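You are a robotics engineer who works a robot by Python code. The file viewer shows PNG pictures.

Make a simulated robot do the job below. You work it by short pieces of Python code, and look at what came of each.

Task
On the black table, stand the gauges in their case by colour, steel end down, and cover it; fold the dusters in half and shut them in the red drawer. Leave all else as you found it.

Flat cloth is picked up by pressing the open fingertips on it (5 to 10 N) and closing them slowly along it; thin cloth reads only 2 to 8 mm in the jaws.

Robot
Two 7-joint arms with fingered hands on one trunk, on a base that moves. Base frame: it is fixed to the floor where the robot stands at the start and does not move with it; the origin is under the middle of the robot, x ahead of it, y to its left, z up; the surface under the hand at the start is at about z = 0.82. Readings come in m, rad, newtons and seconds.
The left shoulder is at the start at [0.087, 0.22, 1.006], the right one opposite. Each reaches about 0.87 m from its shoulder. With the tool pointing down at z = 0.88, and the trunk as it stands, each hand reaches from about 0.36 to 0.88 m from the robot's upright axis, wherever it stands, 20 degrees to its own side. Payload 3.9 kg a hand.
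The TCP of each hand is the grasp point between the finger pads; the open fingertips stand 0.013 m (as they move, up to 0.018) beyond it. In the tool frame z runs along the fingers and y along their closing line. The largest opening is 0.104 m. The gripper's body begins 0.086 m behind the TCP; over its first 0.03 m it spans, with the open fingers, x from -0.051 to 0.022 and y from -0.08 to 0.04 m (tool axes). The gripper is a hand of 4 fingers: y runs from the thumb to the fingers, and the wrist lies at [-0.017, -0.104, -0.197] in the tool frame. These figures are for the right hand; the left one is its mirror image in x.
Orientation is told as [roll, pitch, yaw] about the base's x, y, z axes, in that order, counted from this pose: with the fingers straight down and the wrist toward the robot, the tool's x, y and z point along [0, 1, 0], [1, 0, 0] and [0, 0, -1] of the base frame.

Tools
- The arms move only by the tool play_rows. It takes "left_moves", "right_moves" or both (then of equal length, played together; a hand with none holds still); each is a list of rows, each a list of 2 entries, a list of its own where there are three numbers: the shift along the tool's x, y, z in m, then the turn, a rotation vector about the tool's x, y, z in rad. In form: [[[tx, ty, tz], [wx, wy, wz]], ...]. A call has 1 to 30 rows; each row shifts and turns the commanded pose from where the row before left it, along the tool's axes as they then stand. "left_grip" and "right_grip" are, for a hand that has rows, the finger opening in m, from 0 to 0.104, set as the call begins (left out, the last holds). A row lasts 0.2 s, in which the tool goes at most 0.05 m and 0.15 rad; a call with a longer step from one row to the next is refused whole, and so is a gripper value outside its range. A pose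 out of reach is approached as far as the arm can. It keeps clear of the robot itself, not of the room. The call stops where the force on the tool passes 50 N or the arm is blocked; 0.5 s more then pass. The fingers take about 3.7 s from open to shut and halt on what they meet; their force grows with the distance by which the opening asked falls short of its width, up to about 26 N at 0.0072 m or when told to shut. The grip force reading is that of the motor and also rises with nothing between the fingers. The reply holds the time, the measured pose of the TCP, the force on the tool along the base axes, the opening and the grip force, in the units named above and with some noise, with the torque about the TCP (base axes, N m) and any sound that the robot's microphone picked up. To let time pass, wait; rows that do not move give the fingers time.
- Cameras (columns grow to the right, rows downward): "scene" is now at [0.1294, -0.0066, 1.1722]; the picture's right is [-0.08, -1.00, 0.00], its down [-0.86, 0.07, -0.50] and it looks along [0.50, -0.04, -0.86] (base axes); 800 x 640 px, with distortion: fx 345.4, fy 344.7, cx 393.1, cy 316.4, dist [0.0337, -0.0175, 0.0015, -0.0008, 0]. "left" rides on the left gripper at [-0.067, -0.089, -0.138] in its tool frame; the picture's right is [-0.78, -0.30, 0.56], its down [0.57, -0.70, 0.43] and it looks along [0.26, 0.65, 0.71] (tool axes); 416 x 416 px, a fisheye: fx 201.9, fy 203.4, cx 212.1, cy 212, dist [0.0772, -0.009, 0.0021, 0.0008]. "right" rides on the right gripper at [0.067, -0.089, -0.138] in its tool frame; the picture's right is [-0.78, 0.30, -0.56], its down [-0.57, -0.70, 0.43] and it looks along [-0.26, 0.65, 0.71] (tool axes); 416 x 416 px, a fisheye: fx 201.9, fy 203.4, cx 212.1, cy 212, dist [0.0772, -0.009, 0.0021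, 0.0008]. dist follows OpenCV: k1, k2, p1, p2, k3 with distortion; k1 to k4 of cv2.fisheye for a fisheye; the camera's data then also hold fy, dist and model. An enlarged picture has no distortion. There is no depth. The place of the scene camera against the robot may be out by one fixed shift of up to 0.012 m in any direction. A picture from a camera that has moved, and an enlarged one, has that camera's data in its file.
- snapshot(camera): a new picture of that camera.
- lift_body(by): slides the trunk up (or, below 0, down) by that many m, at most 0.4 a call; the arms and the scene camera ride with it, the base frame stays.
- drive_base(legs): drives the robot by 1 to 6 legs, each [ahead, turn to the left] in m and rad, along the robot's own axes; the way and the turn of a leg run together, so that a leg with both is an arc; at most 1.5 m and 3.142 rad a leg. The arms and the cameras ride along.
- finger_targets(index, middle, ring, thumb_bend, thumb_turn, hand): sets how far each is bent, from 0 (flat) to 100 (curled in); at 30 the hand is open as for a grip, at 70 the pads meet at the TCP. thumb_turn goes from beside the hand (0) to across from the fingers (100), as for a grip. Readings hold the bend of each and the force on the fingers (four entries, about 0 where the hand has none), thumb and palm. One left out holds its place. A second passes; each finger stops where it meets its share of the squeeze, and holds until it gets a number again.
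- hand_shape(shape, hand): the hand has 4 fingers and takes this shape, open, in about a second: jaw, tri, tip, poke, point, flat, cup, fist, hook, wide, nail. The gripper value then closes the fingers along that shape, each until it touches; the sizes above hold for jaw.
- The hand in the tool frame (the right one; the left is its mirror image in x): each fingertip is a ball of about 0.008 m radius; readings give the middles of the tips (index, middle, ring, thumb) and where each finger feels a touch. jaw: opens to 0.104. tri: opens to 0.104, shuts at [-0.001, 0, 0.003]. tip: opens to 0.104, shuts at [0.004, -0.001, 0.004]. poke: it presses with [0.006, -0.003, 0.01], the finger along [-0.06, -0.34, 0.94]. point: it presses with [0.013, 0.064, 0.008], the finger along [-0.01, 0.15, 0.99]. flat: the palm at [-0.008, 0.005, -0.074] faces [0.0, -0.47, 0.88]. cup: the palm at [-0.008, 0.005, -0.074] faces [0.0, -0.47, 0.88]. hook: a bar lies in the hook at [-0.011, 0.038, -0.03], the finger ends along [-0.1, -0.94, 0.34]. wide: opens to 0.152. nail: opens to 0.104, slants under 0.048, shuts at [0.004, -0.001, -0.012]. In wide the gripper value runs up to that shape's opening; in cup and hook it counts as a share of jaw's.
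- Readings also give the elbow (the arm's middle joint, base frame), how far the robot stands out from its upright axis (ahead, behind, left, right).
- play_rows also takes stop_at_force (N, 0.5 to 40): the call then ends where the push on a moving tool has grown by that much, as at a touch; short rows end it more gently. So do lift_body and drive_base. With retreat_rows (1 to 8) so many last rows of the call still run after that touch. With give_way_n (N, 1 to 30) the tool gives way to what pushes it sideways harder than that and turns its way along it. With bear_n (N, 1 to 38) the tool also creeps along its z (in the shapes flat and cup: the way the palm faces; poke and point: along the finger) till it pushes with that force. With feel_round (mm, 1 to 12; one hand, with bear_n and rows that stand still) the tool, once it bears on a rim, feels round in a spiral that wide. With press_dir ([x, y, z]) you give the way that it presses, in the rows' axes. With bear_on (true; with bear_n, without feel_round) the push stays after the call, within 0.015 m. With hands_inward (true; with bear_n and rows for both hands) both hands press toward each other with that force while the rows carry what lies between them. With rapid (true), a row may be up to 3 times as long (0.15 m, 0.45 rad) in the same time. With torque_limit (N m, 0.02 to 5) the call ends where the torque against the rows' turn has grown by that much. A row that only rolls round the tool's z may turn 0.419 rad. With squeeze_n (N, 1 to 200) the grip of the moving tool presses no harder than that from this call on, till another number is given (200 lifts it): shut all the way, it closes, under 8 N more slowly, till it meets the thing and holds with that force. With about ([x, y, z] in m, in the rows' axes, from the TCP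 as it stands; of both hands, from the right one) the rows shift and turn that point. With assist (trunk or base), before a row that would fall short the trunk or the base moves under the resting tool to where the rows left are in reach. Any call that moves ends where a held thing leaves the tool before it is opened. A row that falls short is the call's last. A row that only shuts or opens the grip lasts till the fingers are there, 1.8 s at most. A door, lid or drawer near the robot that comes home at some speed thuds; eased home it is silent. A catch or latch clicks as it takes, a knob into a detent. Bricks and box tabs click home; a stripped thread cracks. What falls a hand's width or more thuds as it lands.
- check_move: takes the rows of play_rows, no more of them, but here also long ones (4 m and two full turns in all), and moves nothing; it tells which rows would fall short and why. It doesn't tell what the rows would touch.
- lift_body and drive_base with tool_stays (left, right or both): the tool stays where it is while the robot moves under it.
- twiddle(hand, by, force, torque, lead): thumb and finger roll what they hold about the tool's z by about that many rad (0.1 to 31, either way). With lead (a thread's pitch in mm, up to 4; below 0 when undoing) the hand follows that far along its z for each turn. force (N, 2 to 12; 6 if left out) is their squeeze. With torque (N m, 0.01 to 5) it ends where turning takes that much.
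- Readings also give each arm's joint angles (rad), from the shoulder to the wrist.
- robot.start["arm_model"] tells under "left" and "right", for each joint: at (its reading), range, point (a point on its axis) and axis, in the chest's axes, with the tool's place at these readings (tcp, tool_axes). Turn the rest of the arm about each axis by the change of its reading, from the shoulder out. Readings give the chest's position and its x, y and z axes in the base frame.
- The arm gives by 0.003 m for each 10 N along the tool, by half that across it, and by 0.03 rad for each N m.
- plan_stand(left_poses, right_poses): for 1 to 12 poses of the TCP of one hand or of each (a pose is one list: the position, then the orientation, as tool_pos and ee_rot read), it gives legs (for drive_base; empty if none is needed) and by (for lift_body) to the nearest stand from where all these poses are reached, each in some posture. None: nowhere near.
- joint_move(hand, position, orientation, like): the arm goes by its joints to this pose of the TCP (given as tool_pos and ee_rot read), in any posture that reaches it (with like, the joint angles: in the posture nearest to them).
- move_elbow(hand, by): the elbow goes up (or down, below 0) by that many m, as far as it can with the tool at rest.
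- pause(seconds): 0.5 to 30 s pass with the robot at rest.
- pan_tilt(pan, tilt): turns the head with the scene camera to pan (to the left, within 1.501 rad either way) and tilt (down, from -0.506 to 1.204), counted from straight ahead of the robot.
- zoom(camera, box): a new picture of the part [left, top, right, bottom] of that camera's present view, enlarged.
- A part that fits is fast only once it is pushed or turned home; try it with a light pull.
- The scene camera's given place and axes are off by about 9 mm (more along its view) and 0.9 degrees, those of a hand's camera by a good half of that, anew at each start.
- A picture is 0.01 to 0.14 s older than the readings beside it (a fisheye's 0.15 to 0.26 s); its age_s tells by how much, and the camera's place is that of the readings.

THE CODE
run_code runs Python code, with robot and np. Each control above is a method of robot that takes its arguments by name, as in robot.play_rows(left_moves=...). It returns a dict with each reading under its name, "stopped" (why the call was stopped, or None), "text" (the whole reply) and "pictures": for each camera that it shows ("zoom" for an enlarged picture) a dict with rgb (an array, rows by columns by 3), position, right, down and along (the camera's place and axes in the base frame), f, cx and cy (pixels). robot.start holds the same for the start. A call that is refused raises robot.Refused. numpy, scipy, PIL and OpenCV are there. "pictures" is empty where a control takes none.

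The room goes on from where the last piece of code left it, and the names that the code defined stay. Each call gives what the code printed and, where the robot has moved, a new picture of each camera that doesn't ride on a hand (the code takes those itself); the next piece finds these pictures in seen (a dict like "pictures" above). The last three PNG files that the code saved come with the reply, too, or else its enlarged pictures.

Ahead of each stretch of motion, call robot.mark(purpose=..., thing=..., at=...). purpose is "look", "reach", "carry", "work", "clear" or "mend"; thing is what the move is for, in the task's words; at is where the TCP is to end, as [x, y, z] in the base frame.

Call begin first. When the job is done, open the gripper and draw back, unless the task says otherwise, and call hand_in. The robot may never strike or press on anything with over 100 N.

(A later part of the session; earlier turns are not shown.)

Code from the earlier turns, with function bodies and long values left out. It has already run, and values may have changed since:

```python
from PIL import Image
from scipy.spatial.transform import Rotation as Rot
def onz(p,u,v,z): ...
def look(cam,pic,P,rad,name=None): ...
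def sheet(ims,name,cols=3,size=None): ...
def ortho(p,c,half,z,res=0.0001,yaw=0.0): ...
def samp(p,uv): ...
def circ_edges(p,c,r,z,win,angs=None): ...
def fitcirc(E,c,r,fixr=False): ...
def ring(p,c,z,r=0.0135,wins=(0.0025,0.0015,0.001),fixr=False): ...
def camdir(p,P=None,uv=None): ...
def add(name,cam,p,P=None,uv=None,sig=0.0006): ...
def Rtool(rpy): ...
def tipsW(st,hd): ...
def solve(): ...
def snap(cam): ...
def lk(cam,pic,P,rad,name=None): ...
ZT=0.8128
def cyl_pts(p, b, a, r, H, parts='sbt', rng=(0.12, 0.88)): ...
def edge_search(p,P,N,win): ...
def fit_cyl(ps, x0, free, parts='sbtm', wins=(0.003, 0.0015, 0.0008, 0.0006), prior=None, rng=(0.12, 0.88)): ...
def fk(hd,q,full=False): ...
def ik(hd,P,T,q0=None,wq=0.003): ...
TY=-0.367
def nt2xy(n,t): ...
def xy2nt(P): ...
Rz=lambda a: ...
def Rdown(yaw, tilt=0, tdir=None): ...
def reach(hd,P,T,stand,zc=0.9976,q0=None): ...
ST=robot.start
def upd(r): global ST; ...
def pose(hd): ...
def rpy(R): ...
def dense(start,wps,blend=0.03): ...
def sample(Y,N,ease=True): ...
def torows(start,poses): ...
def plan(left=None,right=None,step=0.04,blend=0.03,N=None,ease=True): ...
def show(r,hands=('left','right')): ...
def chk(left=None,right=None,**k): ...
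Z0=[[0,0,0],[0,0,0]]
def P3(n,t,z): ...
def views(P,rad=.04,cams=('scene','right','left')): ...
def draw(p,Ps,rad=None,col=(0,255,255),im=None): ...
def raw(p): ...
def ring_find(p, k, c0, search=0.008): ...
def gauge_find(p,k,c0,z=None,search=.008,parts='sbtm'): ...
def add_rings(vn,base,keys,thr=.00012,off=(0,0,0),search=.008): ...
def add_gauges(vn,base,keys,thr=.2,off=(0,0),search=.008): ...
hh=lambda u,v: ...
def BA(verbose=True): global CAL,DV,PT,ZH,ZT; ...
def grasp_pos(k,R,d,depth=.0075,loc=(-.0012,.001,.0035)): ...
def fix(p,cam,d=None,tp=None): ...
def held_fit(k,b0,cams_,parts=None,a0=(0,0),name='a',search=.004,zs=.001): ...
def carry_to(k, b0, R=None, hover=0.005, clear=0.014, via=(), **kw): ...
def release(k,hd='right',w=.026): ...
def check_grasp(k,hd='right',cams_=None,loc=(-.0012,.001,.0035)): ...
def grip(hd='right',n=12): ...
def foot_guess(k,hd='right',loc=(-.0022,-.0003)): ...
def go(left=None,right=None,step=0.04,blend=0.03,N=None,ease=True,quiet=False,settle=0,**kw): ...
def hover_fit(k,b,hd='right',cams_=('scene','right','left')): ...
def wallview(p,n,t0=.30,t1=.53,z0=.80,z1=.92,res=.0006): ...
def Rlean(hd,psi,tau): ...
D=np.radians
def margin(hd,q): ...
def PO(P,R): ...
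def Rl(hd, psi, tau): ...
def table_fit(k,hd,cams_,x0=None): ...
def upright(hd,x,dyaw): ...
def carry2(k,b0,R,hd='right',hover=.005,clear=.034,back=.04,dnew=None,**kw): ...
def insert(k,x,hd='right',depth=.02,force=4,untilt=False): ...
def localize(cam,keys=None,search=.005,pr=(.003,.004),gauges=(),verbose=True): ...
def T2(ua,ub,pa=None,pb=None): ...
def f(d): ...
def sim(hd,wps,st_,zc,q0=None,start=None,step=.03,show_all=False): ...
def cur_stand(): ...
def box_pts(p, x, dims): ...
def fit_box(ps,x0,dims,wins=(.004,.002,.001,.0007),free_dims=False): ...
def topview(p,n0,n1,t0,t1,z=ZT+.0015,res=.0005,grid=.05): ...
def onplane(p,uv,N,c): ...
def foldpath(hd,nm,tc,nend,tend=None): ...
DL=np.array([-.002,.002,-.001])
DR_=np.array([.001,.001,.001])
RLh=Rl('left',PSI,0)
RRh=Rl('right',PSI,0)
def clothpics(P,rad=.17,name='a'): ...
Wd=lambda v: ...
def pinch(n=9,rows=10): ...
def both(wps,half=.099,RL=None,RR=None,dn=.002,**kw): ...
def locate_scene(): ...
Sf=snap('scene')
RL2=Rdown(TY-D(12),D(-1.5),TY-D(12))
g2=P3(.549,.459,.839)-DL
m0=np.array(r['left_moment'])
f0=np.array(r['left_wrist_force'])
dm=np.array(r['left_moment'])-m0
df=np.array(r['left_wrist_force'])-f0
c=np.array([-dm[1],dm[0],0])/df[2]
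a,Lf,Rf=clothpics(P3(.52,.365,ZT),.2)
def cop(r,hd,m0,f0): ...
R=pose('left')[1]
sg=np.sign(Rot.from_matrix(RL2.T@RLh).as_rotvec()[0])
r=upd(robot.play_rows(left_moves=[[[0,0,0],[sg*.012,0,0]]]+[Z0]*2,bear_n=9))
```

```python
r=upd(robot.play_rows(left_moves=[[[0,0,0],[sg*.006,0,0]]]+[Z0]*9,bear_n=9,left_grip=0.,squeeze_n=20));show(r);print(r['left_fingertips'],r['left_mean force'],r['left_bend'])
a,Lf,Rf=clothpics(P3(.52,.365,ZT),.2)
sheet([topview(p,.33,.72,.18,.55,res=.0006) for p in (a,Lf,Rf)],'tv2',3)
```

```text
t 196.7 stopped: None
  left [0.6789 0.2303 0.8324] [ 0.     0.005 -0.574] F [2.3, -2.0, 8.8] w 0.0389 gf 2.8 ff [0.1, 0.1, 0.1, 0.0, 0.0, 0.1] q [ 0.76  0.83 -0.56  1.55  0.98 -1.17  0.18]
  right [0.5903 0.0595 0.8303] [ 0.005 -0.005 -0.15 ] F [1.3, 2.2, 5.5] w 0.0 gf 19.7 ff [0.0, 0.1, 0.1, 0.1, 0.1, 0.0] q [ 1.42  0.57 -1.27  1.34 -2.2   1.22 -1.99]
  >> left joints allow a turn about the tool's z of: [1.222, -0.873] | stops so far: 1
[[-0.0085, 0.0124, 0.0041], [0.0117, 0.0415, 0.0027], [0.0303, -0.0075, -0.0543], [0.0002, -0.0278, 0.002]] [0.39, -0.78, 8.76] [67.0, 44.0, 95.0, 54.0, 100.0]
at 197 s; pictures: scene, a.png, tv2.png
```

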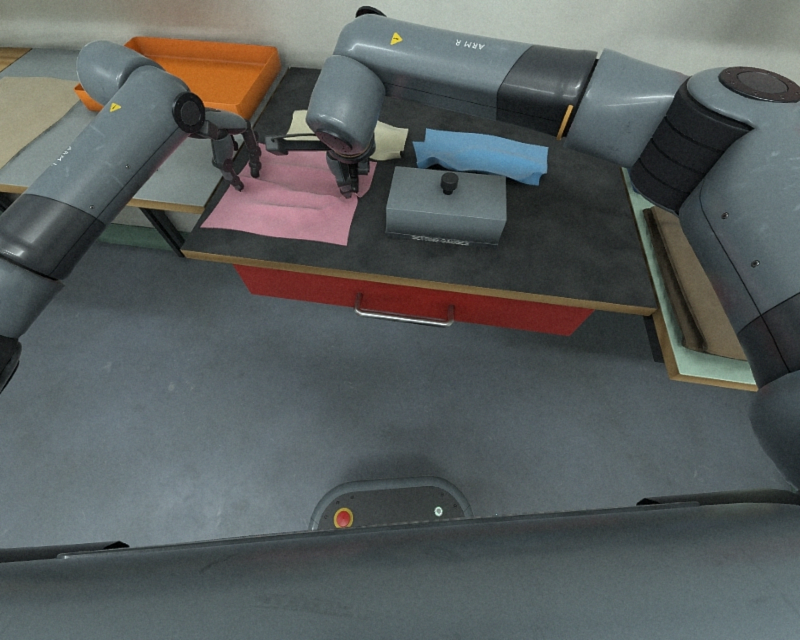

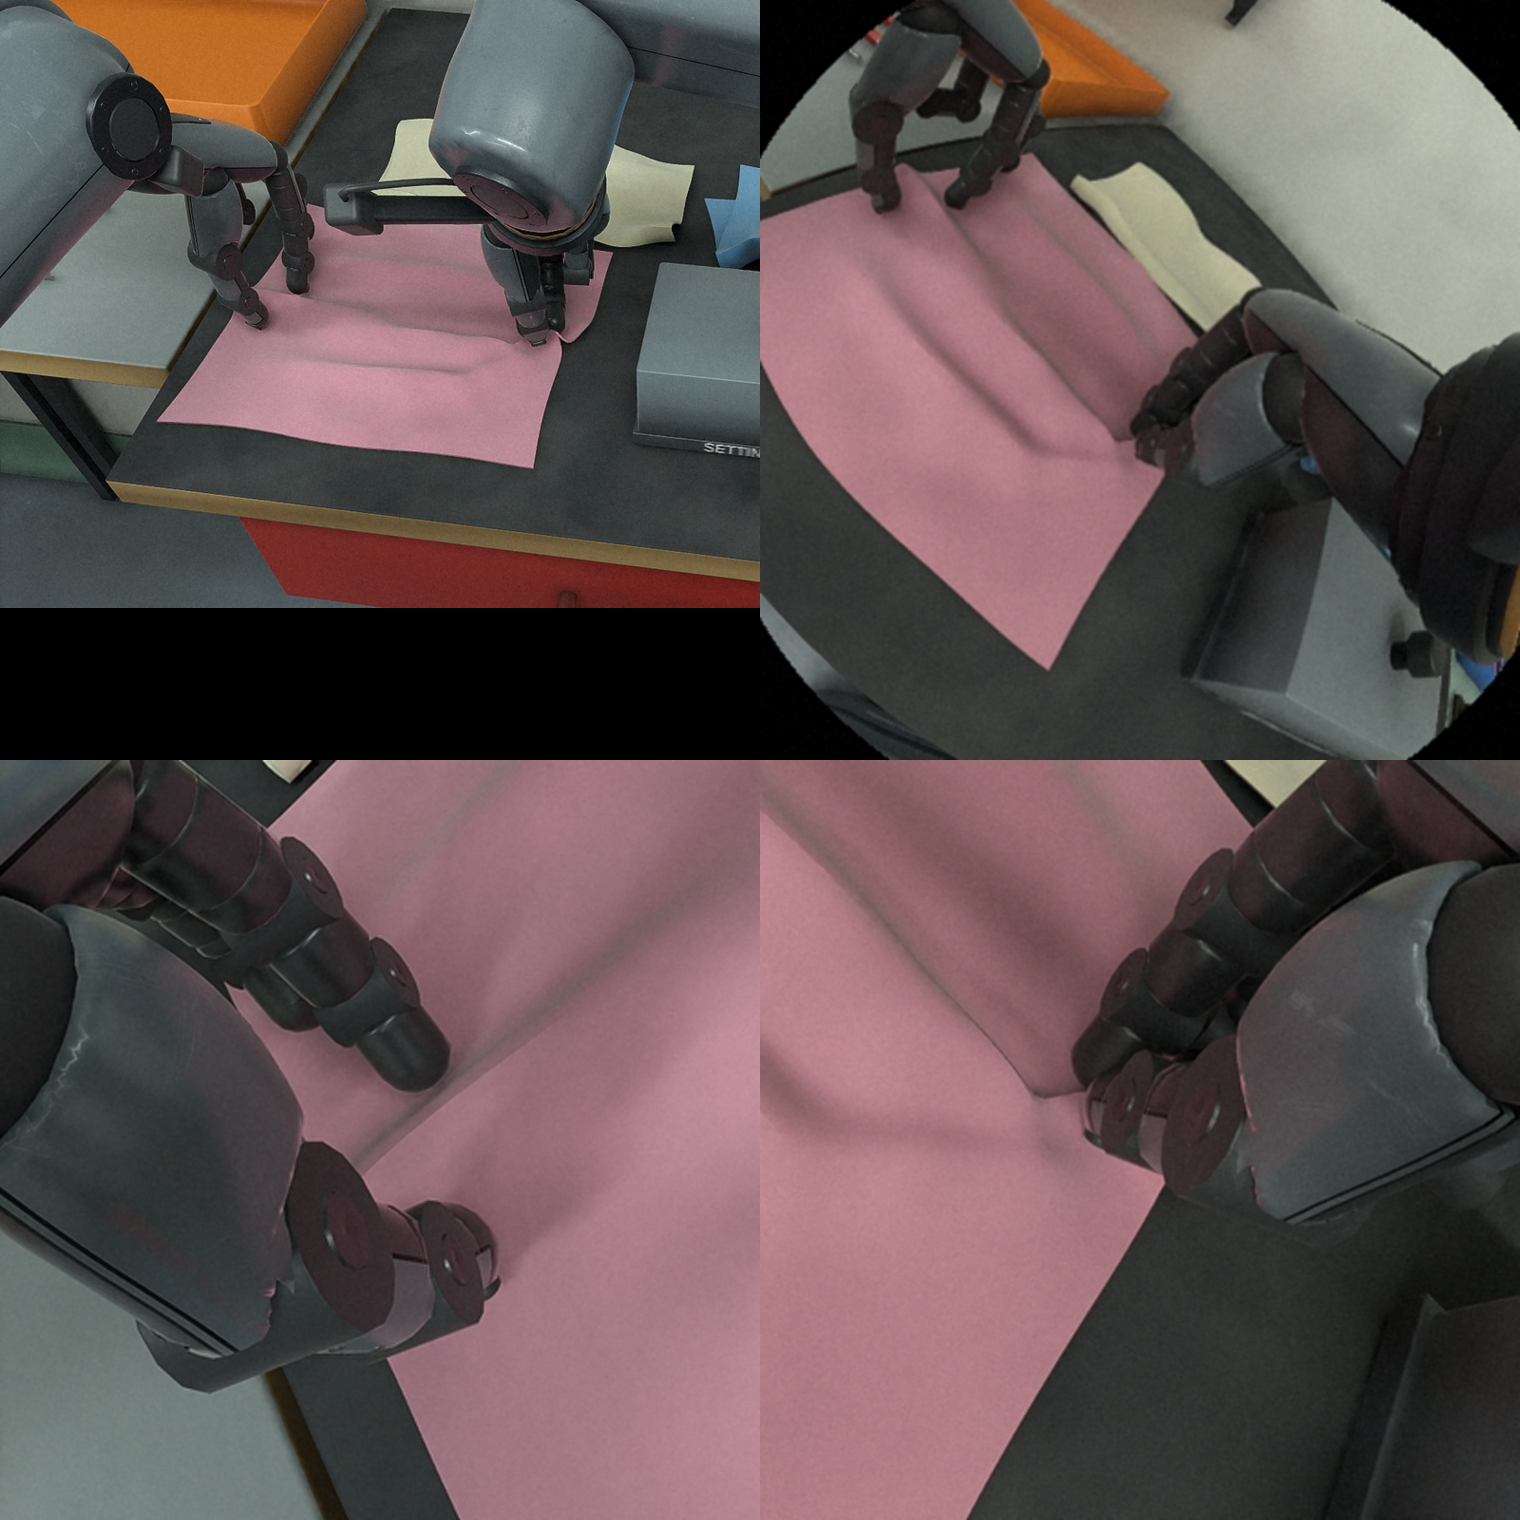

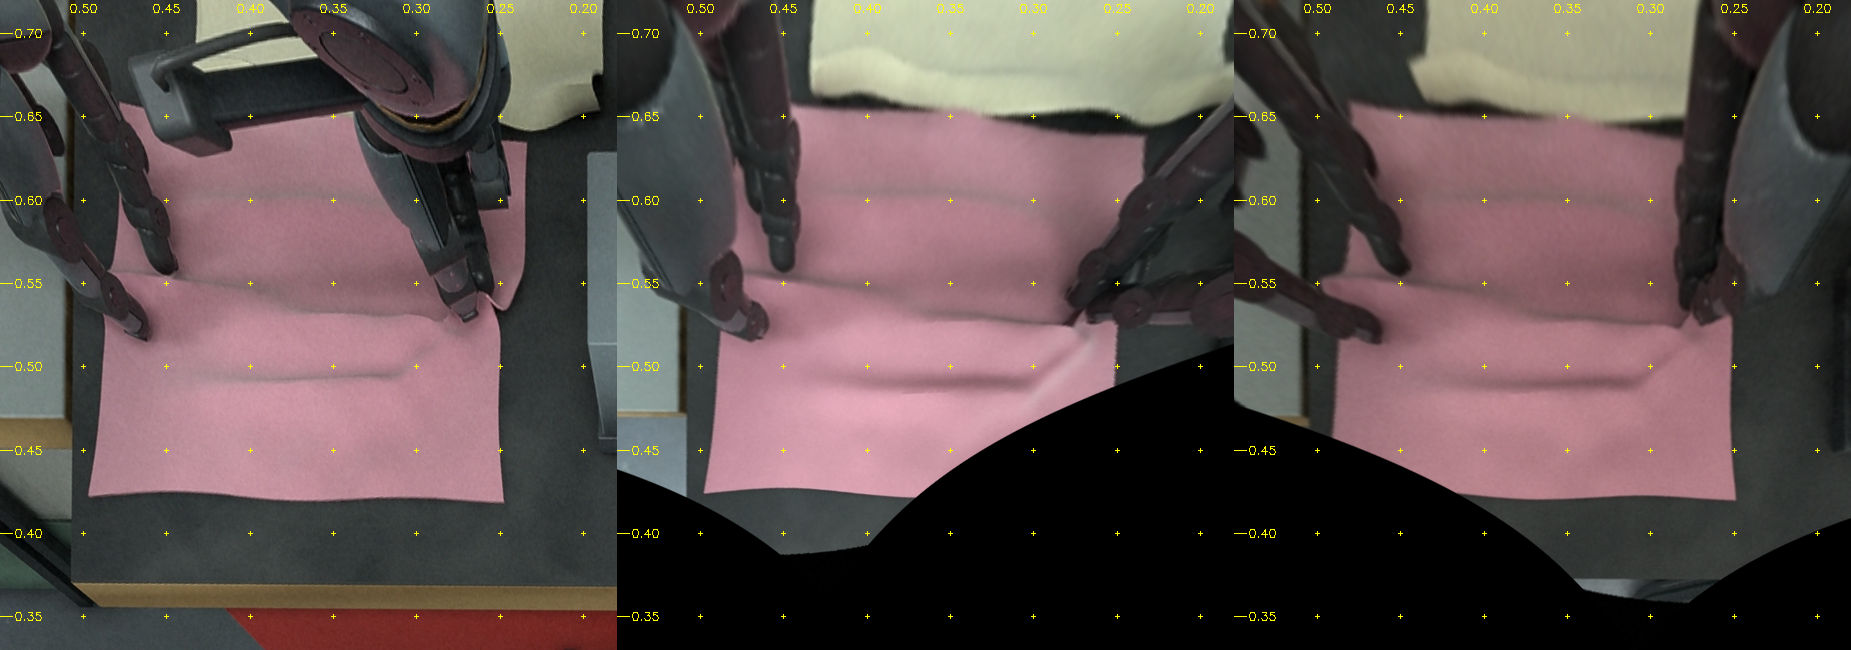

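```python
r=upd(robot.play_rows(left_moves=[Z0]*8,bear_n=6,left_grip=0.,squeeze_n=20));show(r);print(r['left_fingertips'],r['left_mean force'],r['left_bend'])
a,Lf,Rf=clothpics(P3(.52,.365,ZT),.2)
```

```text
t 198.8 stopped: None
  left [0.6784 0.2306 0.8325] [-0.001  0.011 -0.574] F [0.4, -0.3, 6.3] w 0.0079 gf 20.1 ff [0.0, 0.0, 0.1, 0.1, 0.0, 0.0] q [ 0.76  0.83 -0.56  1.55  0.98 -1.17  0.18]
  right [0.5904 0.0596 0.8303] [ 0.004 -0.005 -0.149] F [1.1, 1.0, 6.4] w 0.0 gf 19.7 ff [0.0, 0.0, 0.0, 0.1, 0.0, 0.1] q [ 1.42  0.57 -1.27  1.34 -2.2   1.22 -1.99]
  >> left joints allow a turn about the tool's z of: [1.222, -0.873] | stops so far: 1
[[-0.0067, 0.0046, 0.0048], [0.0115, 0.0151, -0.0002], [0.0296, -0.0054, -0.064], [0.0007, -0.0099, 0.002]] [1.92, -1.45, 6.64] [69.0, 67.0, 100.0, 67.0, 100.0]
at 199 s; pictures: scene, a.png
```

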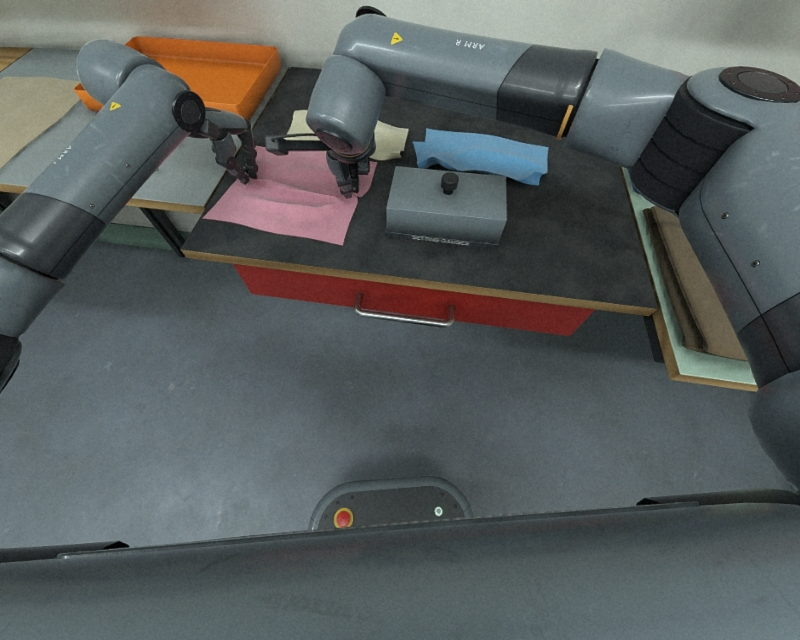

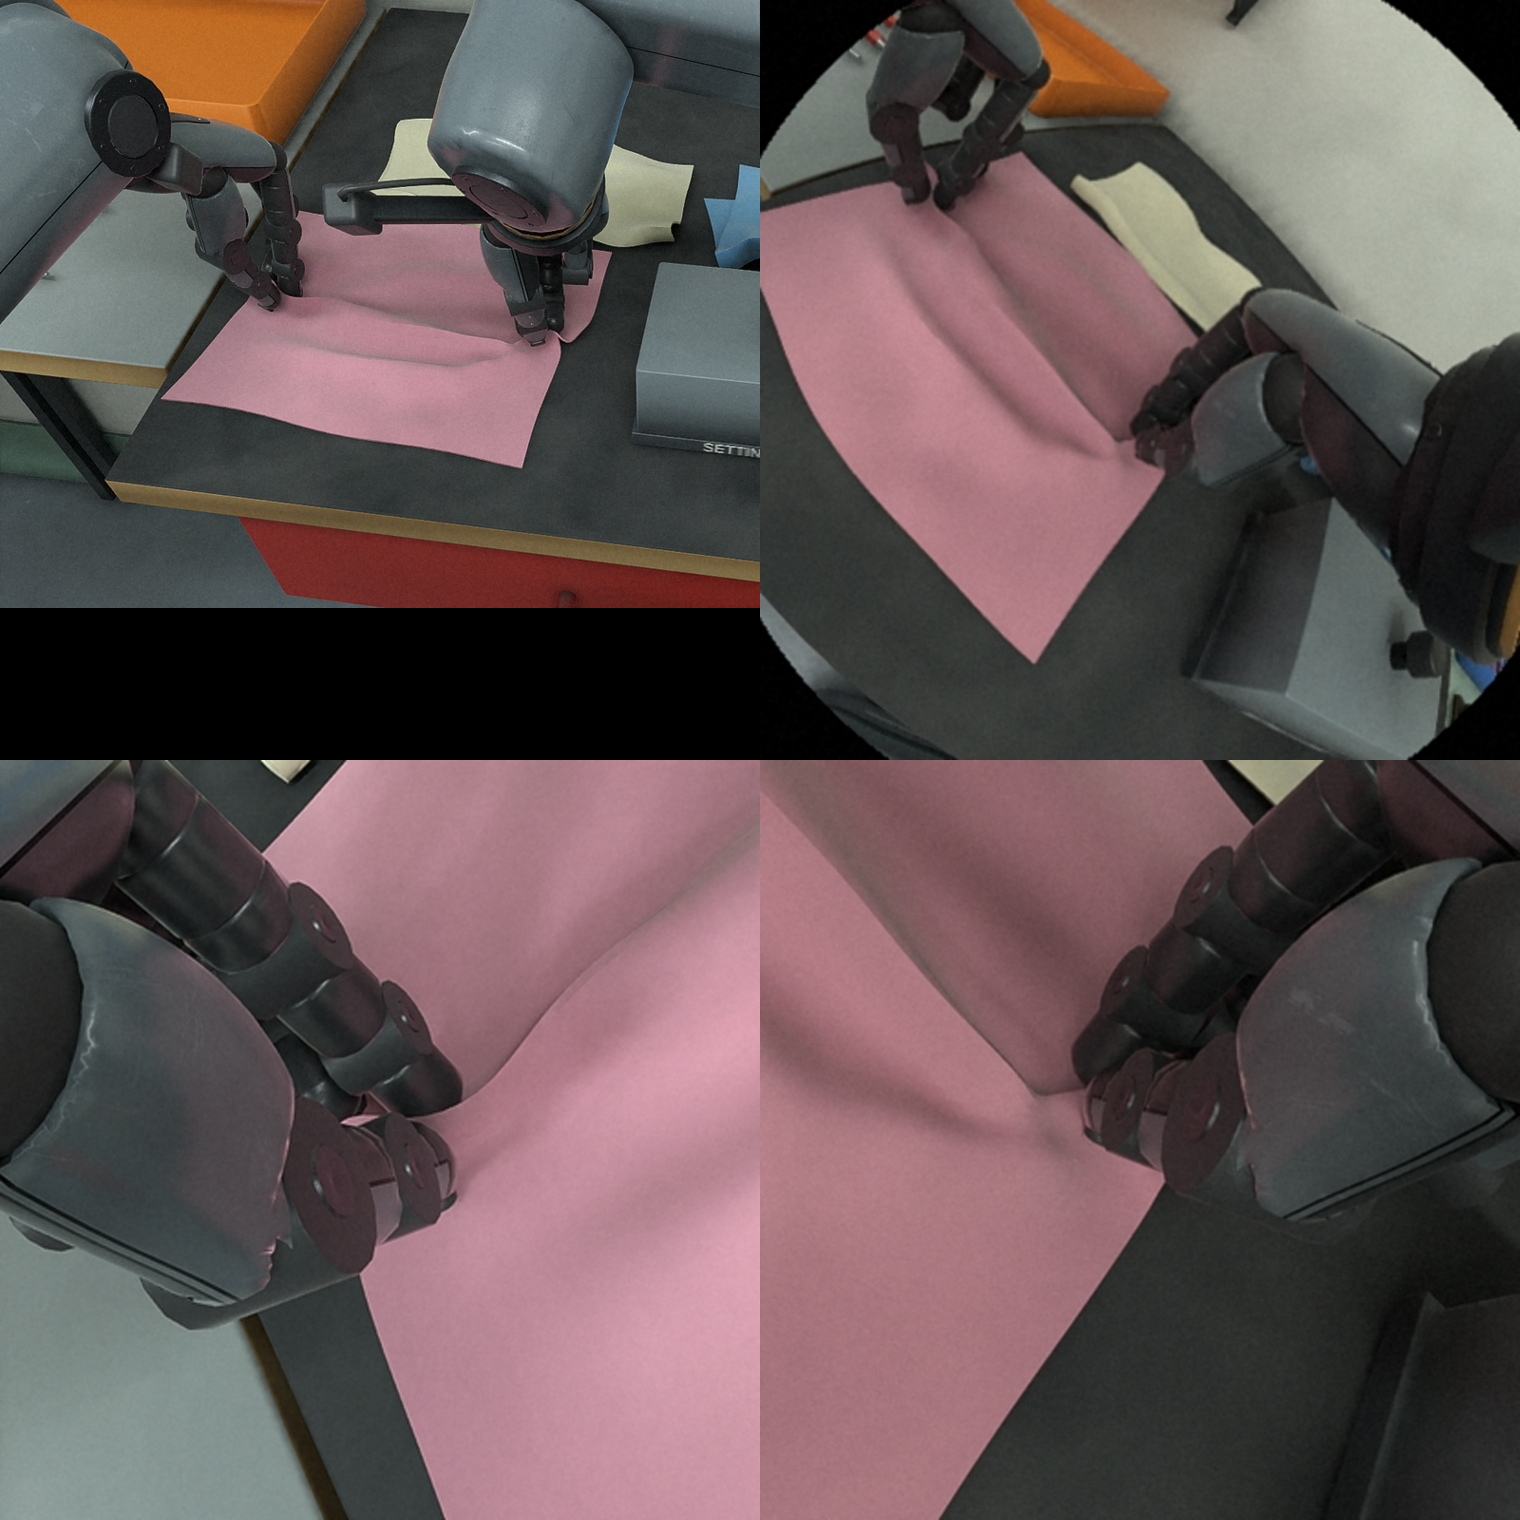

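```python
robot.mark(purpose='work',thing='pink duster (fold in half)',at=P3(.58,.355,1.005).tolist())
wps=[(.538,.364,.88),(.548,.362,.96),(.58,.355,1.008)]
r=both(wps,half=.096,dn=.006,step=.025,blend=.04,settle=2)
a,Lf,Rf=clothpics(P3(.57,.355,.92),.2)
```

```text
t 201.2 stopped: None
  left [0.7118 0.2088 1.0034] [-0.004  0.007 -0.573] F [0.2, -0.3, -0.3] w 0.0065 gf 20.3 ff [0.0, 0.1, 0.1, 0.0, 0.0, 0.0] q [ 1.15  0.79 -0.52  1.34  1.1  -1.43  0.15]
  right [0.6347 0.0323 1.0037] [-0.002  0.009 -0.156] F [-0.3, -0.1, -0.2] w 0.0 gf 20.0 ff [0.0, 0.1, 0.0, 0.1, 0.0, 0.1] q [ 1.66  0.59 -1.13  1.09 -1.98  1.37 -2.3 ]
  >> left joints allow a turn about the tool's z of: [0.873, -0.698] | right joints allow a turn about the tool's z of: [1.047, -0.524] | stops so far: 1
at 202 s; pictures: scene, a.png
```

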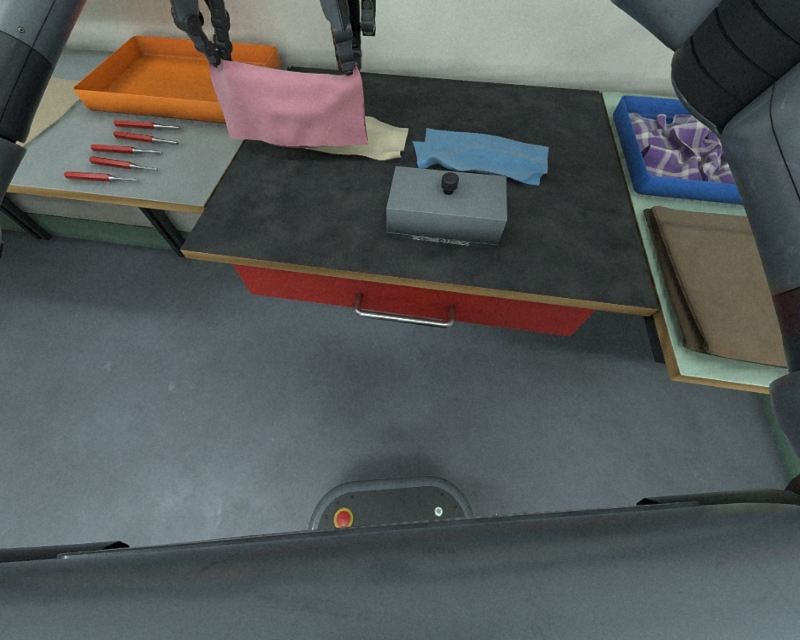

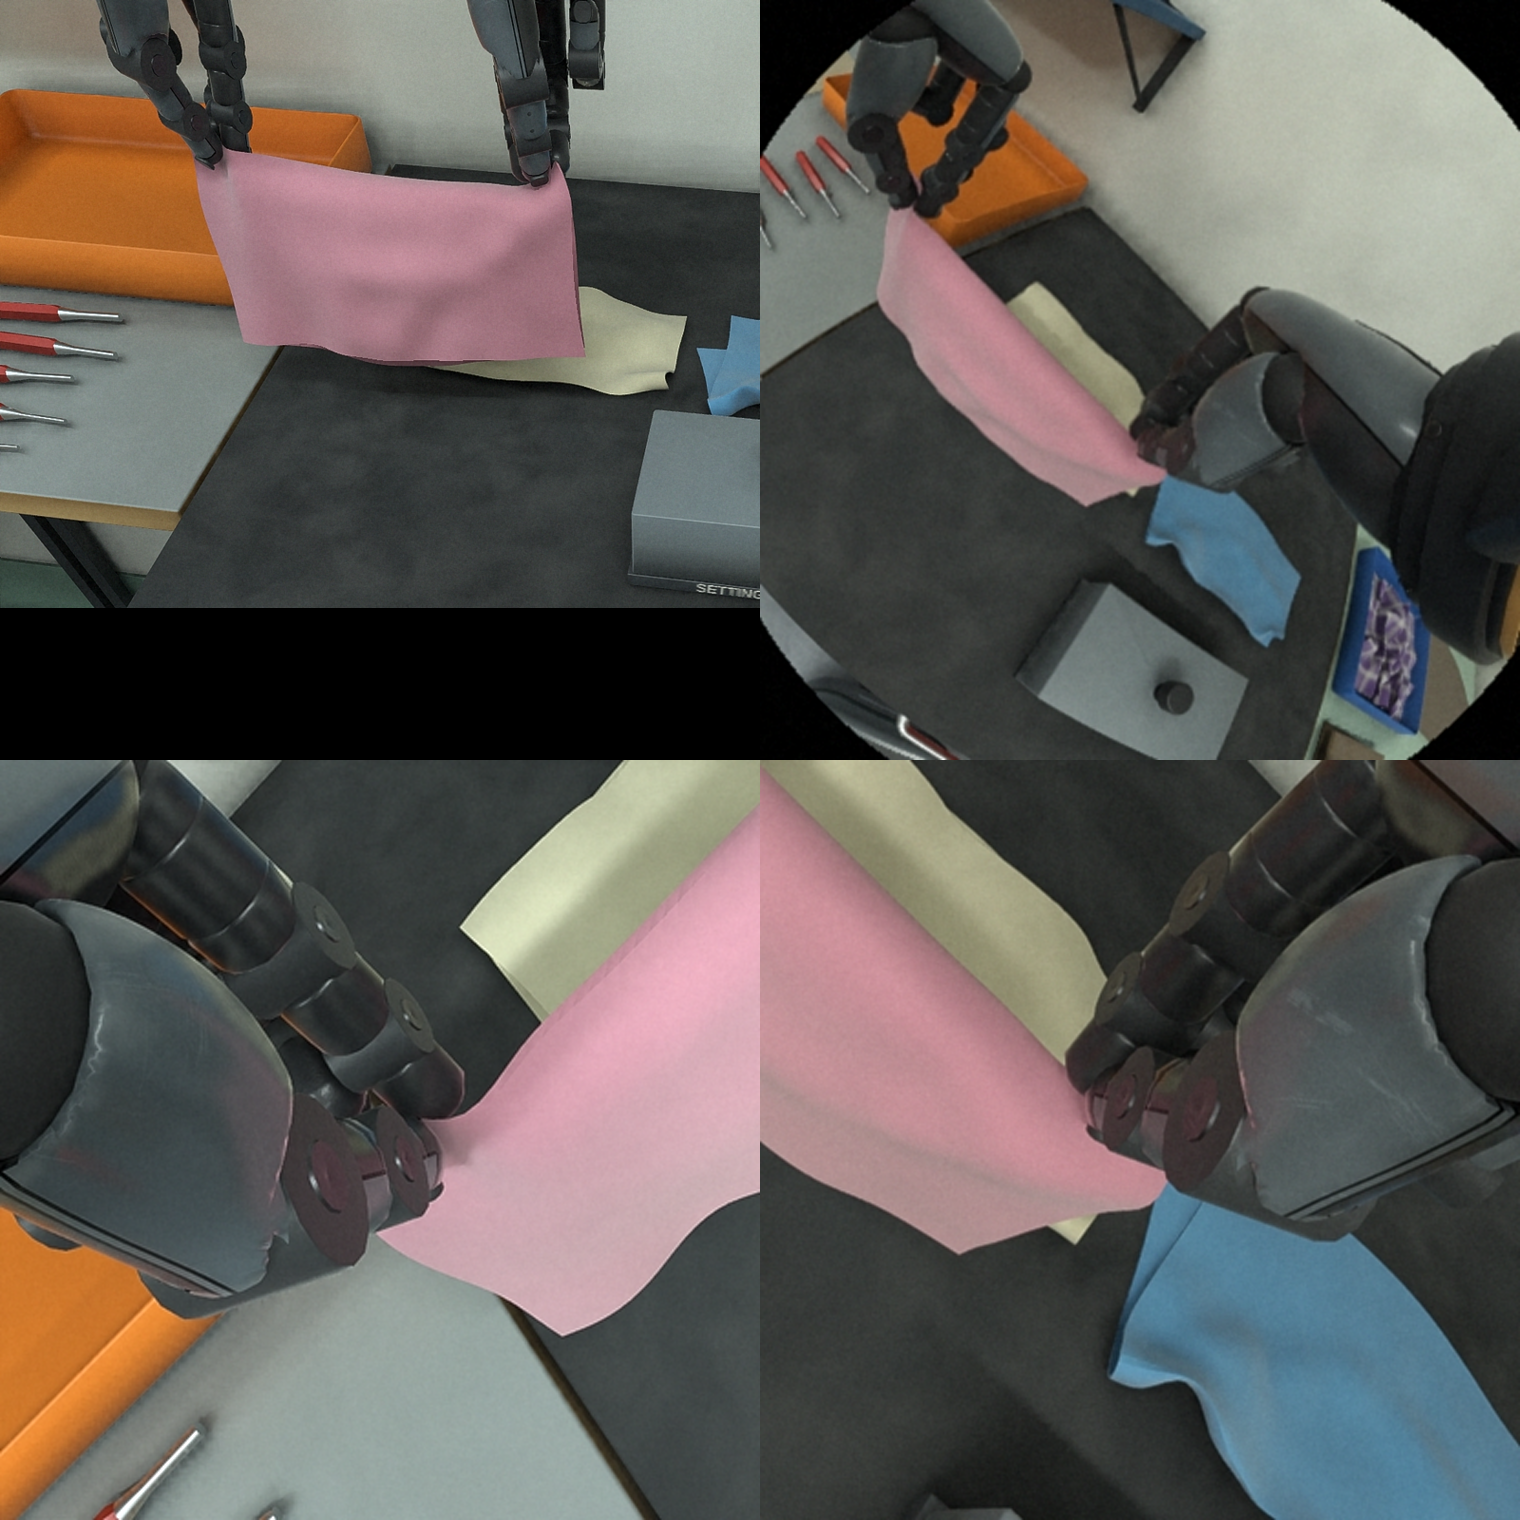

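```python
wps=[(.578,.350,.965),(.545,.346,.942),(.49,.345,.905),(.44,.345,.865),(.412,.345,.840)]
print(sim('left',[(P3(n,t+.096,z),RLh) for n,t,z in wps],*cur_stand()),sim('right',[(P3(n,t-.096,z),RRh) for n,t,z in wps],*cur_stand()))
robot.mark(purpose='work',thing='pink duster (lay it folded)',at=P3(.412,.345,.84).tolist())
r=both(wps,half=.096,dn=.002,step=.02,blend=.025,settle=2)
a,Lf,Rf=clothpics(P3(.48,.345,ZT),.2)
sheet([topview(p,.33,.66,.16,.53,res=.0006) for p in (a,Lf,Rf)],'tv2',3)
```

```text
{'err': np.float64(0.0), 'elbow_min': array([0.17, 0.47, 0.95]), 'q4': (np.float64(1.43), np.float64(2.15)), 'qend': array([ 0.3 ,  1.06, -0.31,  2.15,  0.95, -1.23,  0.36])} {'err': np.float64(0.0), 'elbow_min': array([ 0.37, -0.3 ,  1.09]), 'q4': (np.float64(1.15), np.float64(1.79)), 'qend': array([ 1.45,  0.67, -1.3 ,  1.79, -2.23,  1.43, -1.68])}
t 205.8 stopped: stopped in row 16 (right hand): the held thing left the tool; the commanded pose is now the measured one
  left [0.5472 0.261  0.8412] [ 0.     0.002 -0.585] F [0.2, -0.6, 1.1] w 0.0065 gf 20.2 ff [0.1, 0.0, 0.0, 0.0, 0.0, 0.0] q [ 0.34  1.08 -0.34  2.14  0.97 -1.21  0.36]
  right [0.4737 0.0835 0.8425] [ 0.003 -0.011 -0.159] F [0.3, -0.4, 2.7] w 0.0 gf 20.3 ff [0.0, 0.0, 0.0, 0.0, 0.0, 0.0] q [ 1.45  0.68 -1.3   1.8  -2.23  1.43 -1.67]
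  >> left joints allow a turn about the tool's z of: [3.491, -0.873] | right joints allow a turn about the tool's z of: [5.061, -0.873] | stops so far: 1 | stopped in row 16 (right hand): the held thing left the tool; the commanded pose is now the measured one
at 206 s; pictures: scene, a.png, tv2.png
```

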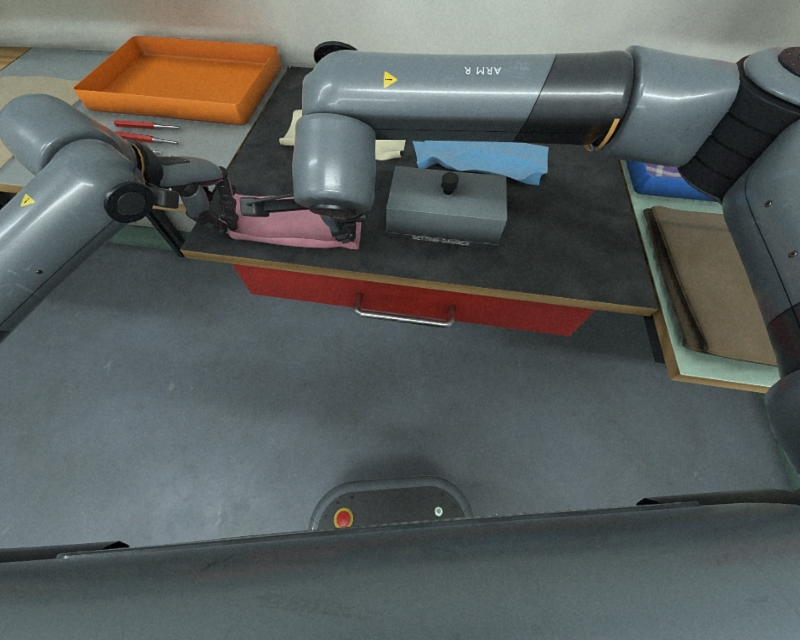

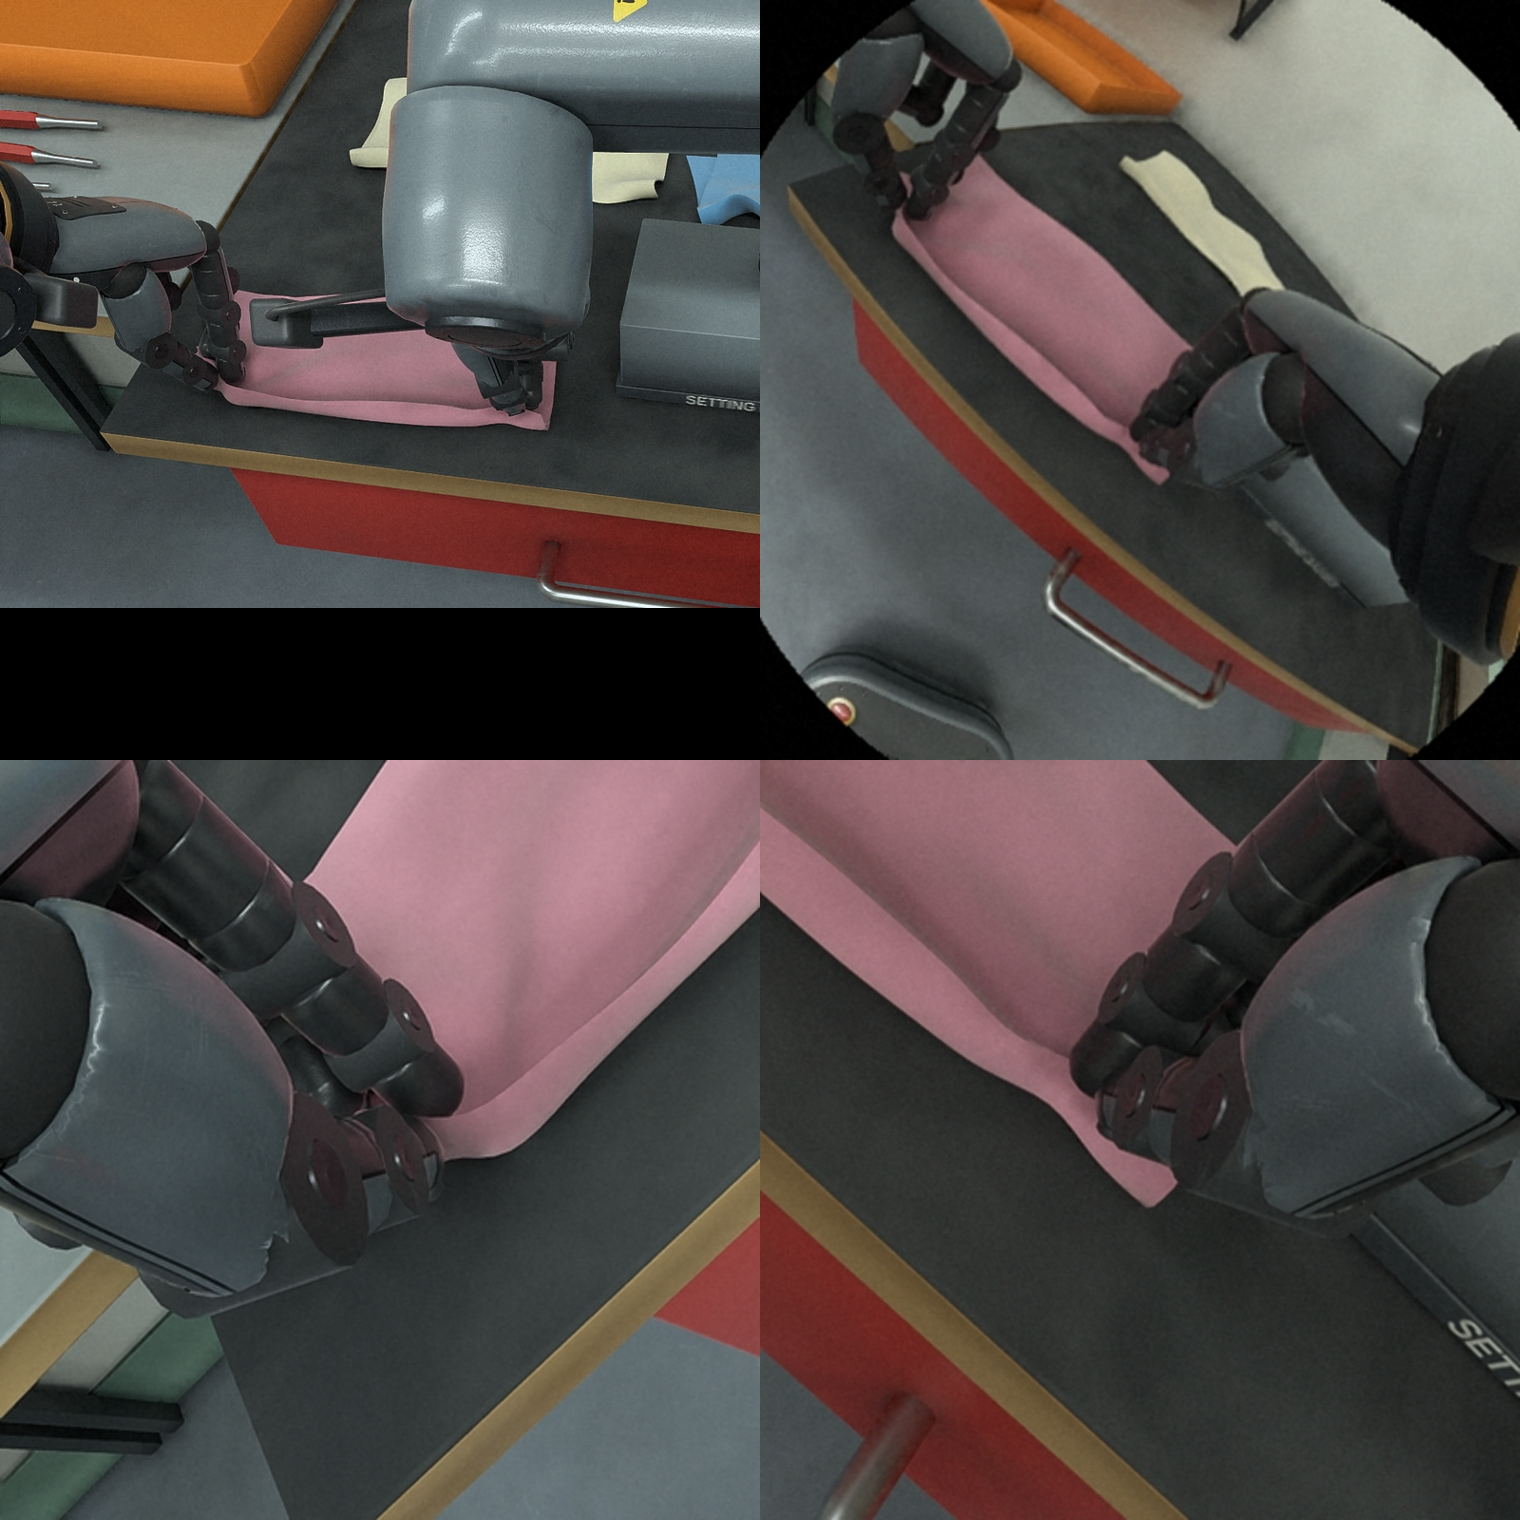

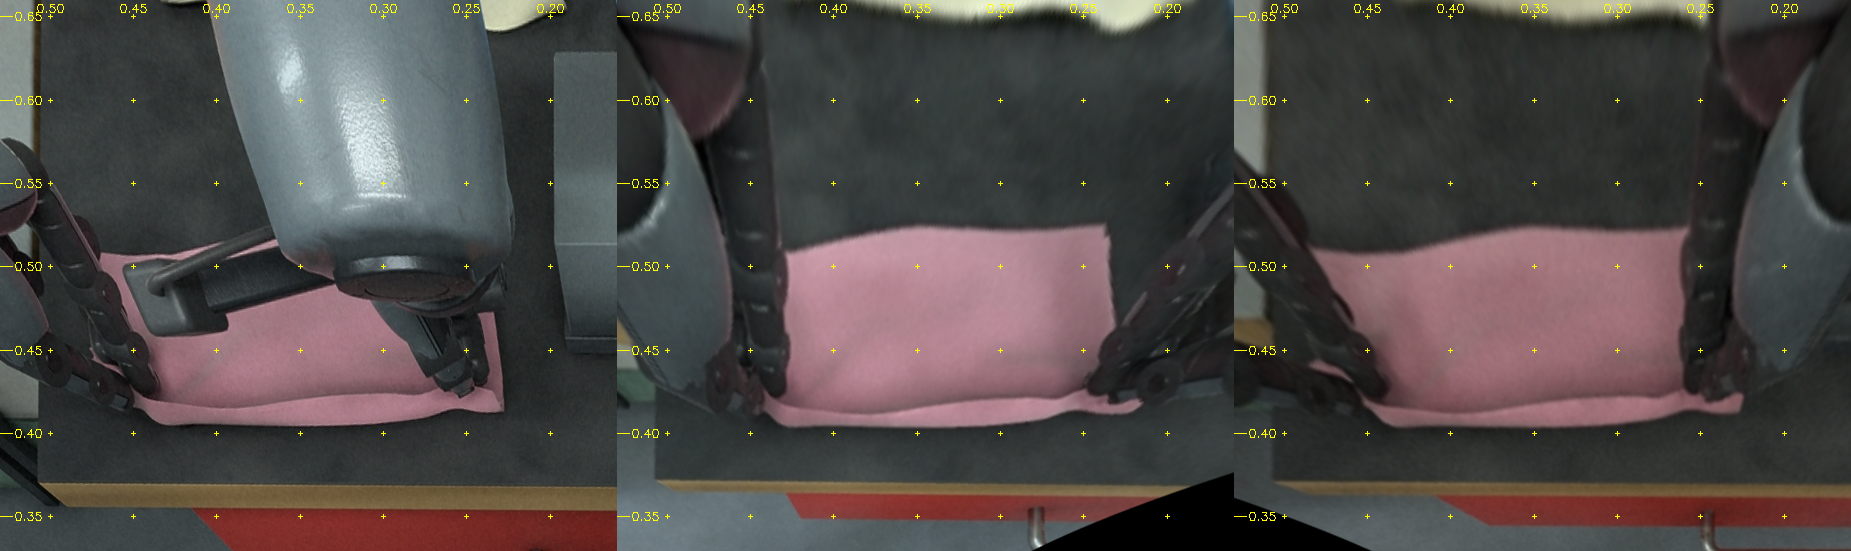

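```python
def arc(st,a,w):
    x,y,h=st
    if abs(w)<1e-6: return (x+a*np.cos(h),y+a*np.sin(h),h)
    return (x+a/w*(np.sin(h+w)-np.sin(h)),y-a/w*(np.cos(h+w)-np.cos(h)),h+w)
def Rp(hd,psi,pit):
    s=1 if hd=='right' else -1
    return Rdown(TY+s*D(psi),D(pit),TY+s*D(psi))
def pr(st): return np.r_[xy2nt(st[:2]),st[2]-TY].round(3)
S0,zc=cur_stand();print(pr(S0),zc)
qL=np.array(ST['left_joint angles']);qR=np.array(ST['right_joint angles'])
def chain(hd,wps,st,zc,q0):
    q,e=reach(hd,wps[0][0],wps[0][1],st,zc,q0);s=sim(hd,wps[1:],st,zc,q0=q,start=wps[0]);return 'e0 %.3f err %.3f elb %s q4 %.2f-%.2f'%(e,s['err'],np.r_[xy2nt(np.array(st[:2])+Rz(st[2])[:2,:2]@s['elbow_min'][:2]),s['elbow_min'][2]].round(2),*s['q4'])
def two(wps,st,pit=0,half=.097,zc=zc):
    return [chain(hd,[(P3(n,t+s*half,z),Rp(hd,12,pit)) for n,t,z in wps],st,zc,q) for hd,s,q in(('left',1,qL),('right',-1,qR))]
for a_,w_ in [(-.22,0),(-.22,-.1),(-.22,-.2),(-.25,-.1)]:
    B=arc(S0,a_,w_);print('B',pr(B))
    print('  handle',chain('right',[(P3(.29,.13,.80),Rp('right',0,35)),(P3(.339,.13,.746),Rp('right',0,35)),(P3(.08,.13,.746),Rp('right',0,35))],B,zc,qR))
    print('  pink',two([(.35,.33,.9),(.42,.35,.83),(.42,.35,.95)],B))
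    print('  layL',two([(.35,.27,.95),(.35,.27,.84),(.21,.27,.715)],B))
    print('  layR',two([(.35,.02,.95),(.35,.02,.84),(.21,.02,.715)],B))
# bound on the body front at drawer height
p=Sf
for u in (100,250,400,550,700):
    col=p['rgb'][480:560,u].astype(float).mean(1);v=480+np.argmin(np.diff(col))
    X=onz(p,u,v,.75);print(u,v,(Rz(S0[2]).T@(X-[S0[0],S0[1],0])).round(3))
```

```text
[-0.079  0.091  0.209] 1.0761
B [-0.294  0.045  0.209]
  handle e0 0.000 err 0.000 elb [ 0.12 -0.08  1.07] q4 1.67-2.02
  pink ['e0 0.000 err 0.000 elb [-0.07  0.48  0.99] q4 0.96-1.35', 'e0 0.000 err 0.000 elb [ 0.12 -0.06  1.07] q4 0.62-1.03']
  layL ['e0 0.000 err 0.000 elb [-0.23  0.51  0.9 ] q4 1.57-1.98', 'e0 0.000 err 0.000 elb [ 0.11 -0.2   1.02] q4 1.35-1.73']
  layR ['e0 0.000 err 0.000 elb [-0.12  0.42  0.87] q4 1.54-1.93', 'e0 0.000 err 0.000 elb [ 0.   -0.39  1.08] q4 1.73-2.15']
B [-0.296  0.056  0.109]
  handle e0 0.000 err 0.000 elb [ 0.1  -0.07  1.07] q4 1.60-2.03
  pink ['e0 0.000 err 0.000 elb [-0.05  0.48  0.98] q4 1.15-1.48', 'e0 0.000 err 0.000 elb [ 0.09 -0.03  1.07] q4 0.37-0.90']
  layL ['e0 0.000 err 0.000 elb [-0.22  0.52  0.91] q4 1.67-2.05', 'e0 0.000 err 0.000 elb [ 0.09 -0.19  1.02] q4 1.25-1.66']
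  layR ['e0 0.000 err 0.000 elb [-0.11  0.43  0.87] q4 1.63-1.99', 'e0 0.000 err 0.000 elb [-0.03 -0.4   1.06] q4 1.64-2.07']
B [-0.297  0.067  0.009]
  handle e0 0.000 err 0.000 elb [ 0.07 -0.06  1.08] q4 1.53-2.02
  pink ['e0 0.000 err 0.000 elb [-0.03  0.49  0.98] q4 1.29-1.59', 'e0 0.000 err 0.005 elb [ 0.06 -0.05  1.08] q4 0.06-0.75']
  layL ['e0 0.000 err 0.000 elb [-0.21  0.54  0.92] q4 1.77-2.12', 'e0 0.000 err 0.000 elb [ 0.07 -0.19  1.02] q4 1.15-1.59']
  layR ['e0 0.000 err 0.000 elb [-0.08  0.44  0.87] q4 1.72-2.05', 'e0 0.000 err 0.000 elb [-0.04 -0.39  1.04] q4 1.54-1.99']
B [-0.326  0.051  0.109]
  handle e0 0.000 err 0.000 elb [ 0.07 -0.08  1.07] q4 1.49-2.01
  pink ['e0 0.000 err 0.000 elb [-0.07  0.47  0.99] q4 0.87-1.30', 'e0 0.000 err 0.012 elb [ 0.06 -0.03  1.08] q4 0.13-0.66']
  layL ['e0 0.000 err 0.000 elb [-0.23  0.51  0.91] q4 1.52-1.95', 'e0 0.000 err 0.000 elb [ 0.06 -0.19  1.02] q4 1.09-1.55']
  layR ['e0 0.000 err 0.000 elb [-0.11  0.42  0.87] q4 1.49-1.90', 'e0 0.000 err 0.000 elb [-0.05 -0.39  1.05] q4 1.51-1.96']
100 541 [0.136 0.349 0.75 ]
250 537 [0.128 0.172 0.75 ]
400 487 [ 0.169 -0.012  0.75 ]
550 512 [ 0.131 -0.195  0.75 ]
700 493 [ 0.14  -0.392  0.75 ]
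at 206 s; pictures: none, as the robot has not moved
```

```python
robot.mark(purpose='clear',thing='pink duster',at=P3(.405,.345,.90).tolist())
r=go(left=[(P3(.408,.441,.845)-DL,RLh),(P3(.405,.441,.86)-DL,RLh),(P3(.405,.441,.90)-DL,RLh)],right=[(P3(.410,.249,.848)-DR_,RRh),(P3(.408,.249,.865)-DR_,RRh),(P3(.408,.249,.90)-DR_,RRh)],N=7,blend=.005,left_grip=.034,right_grip=.03)
a,Lf,Rf=clothpics(P3(.47,.345,ZT),.2)
robot.mark(purpose='reach',thing='red drawer',at=P3(.339,.13,.746).tolist())
r=upd(robot.drive_base(legs=[[-.22,0]]));show(r);print(pr(cur_stand()[0]),cur_stand()[1])
Sf=snap('scene');b=lk('scene',Sf,P3(.42,.25,.80),.26)
sheet([topview(p,.33,.66,.16,.53,res=.0006) for p in (b,Lf,Rf)],'tv2',3)
Image.fromarray(b['rgb']).save('b.png')
```

```text
t 207.7 stopped: None
  left [0.5384 0.2649 0.9013] [ 0.     0.002 -0.576] F [0.2, -0.2, 0.0] w 0.0349 gf 0.0 ff [0.0, 0.0, 0.0, 0.0, 0.1, 0.0] q [ 0.39  1.13 -0.24  2.2   1.09 -1.32  0.4 ]
  right [0.4702 0.0848 0.8976] [-0.002  0.007 -0.159] F [-0.3, -0.1, -0.2] w 0.0292 gf 0.0 ff [0.1, 0.0, 0.0, 0.1, 0.1, 0.0] q [ 1.52  0.71 -1.23  1.8  -2.12  1.5  -1.73]
  >> left joints allow a turn about the tool's z of: [3.491, -0.873] | right joints allow a turn about the tool's z of: [5.585, -0.873] | stops so far: 1
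t 209.8 stopped: None
  left [0.3192 0.2989 0.9014] [ 0.     0.    -0.578] F [0.1, -0.3, -0.1] w 0.0349 gf 0.1 ff [0.0, 0.1, 0.1, 0.0, 0.0, 0.0] q [ 0.39  1.13 -0.24  2.2   1.09 -1.32  0.4 ]
  right [0.2499 0.1192 0.8979] [-0.002  0.005 -0.161] F [-0.2, -0.3, 0.2] w 0.0292 gf 0.1 ff [0.1, 0.0, 0.1, 0.0, 0.0, 0.1] q [ 1.52  0.71 -1.23  1.8  -2.12  1.5  -1.73]
  >> stops so far: 1
[-0.297  0.045  0.207] 1.0763
at 210 s; pictures: scene, a.png, tv2.png, b.png
```

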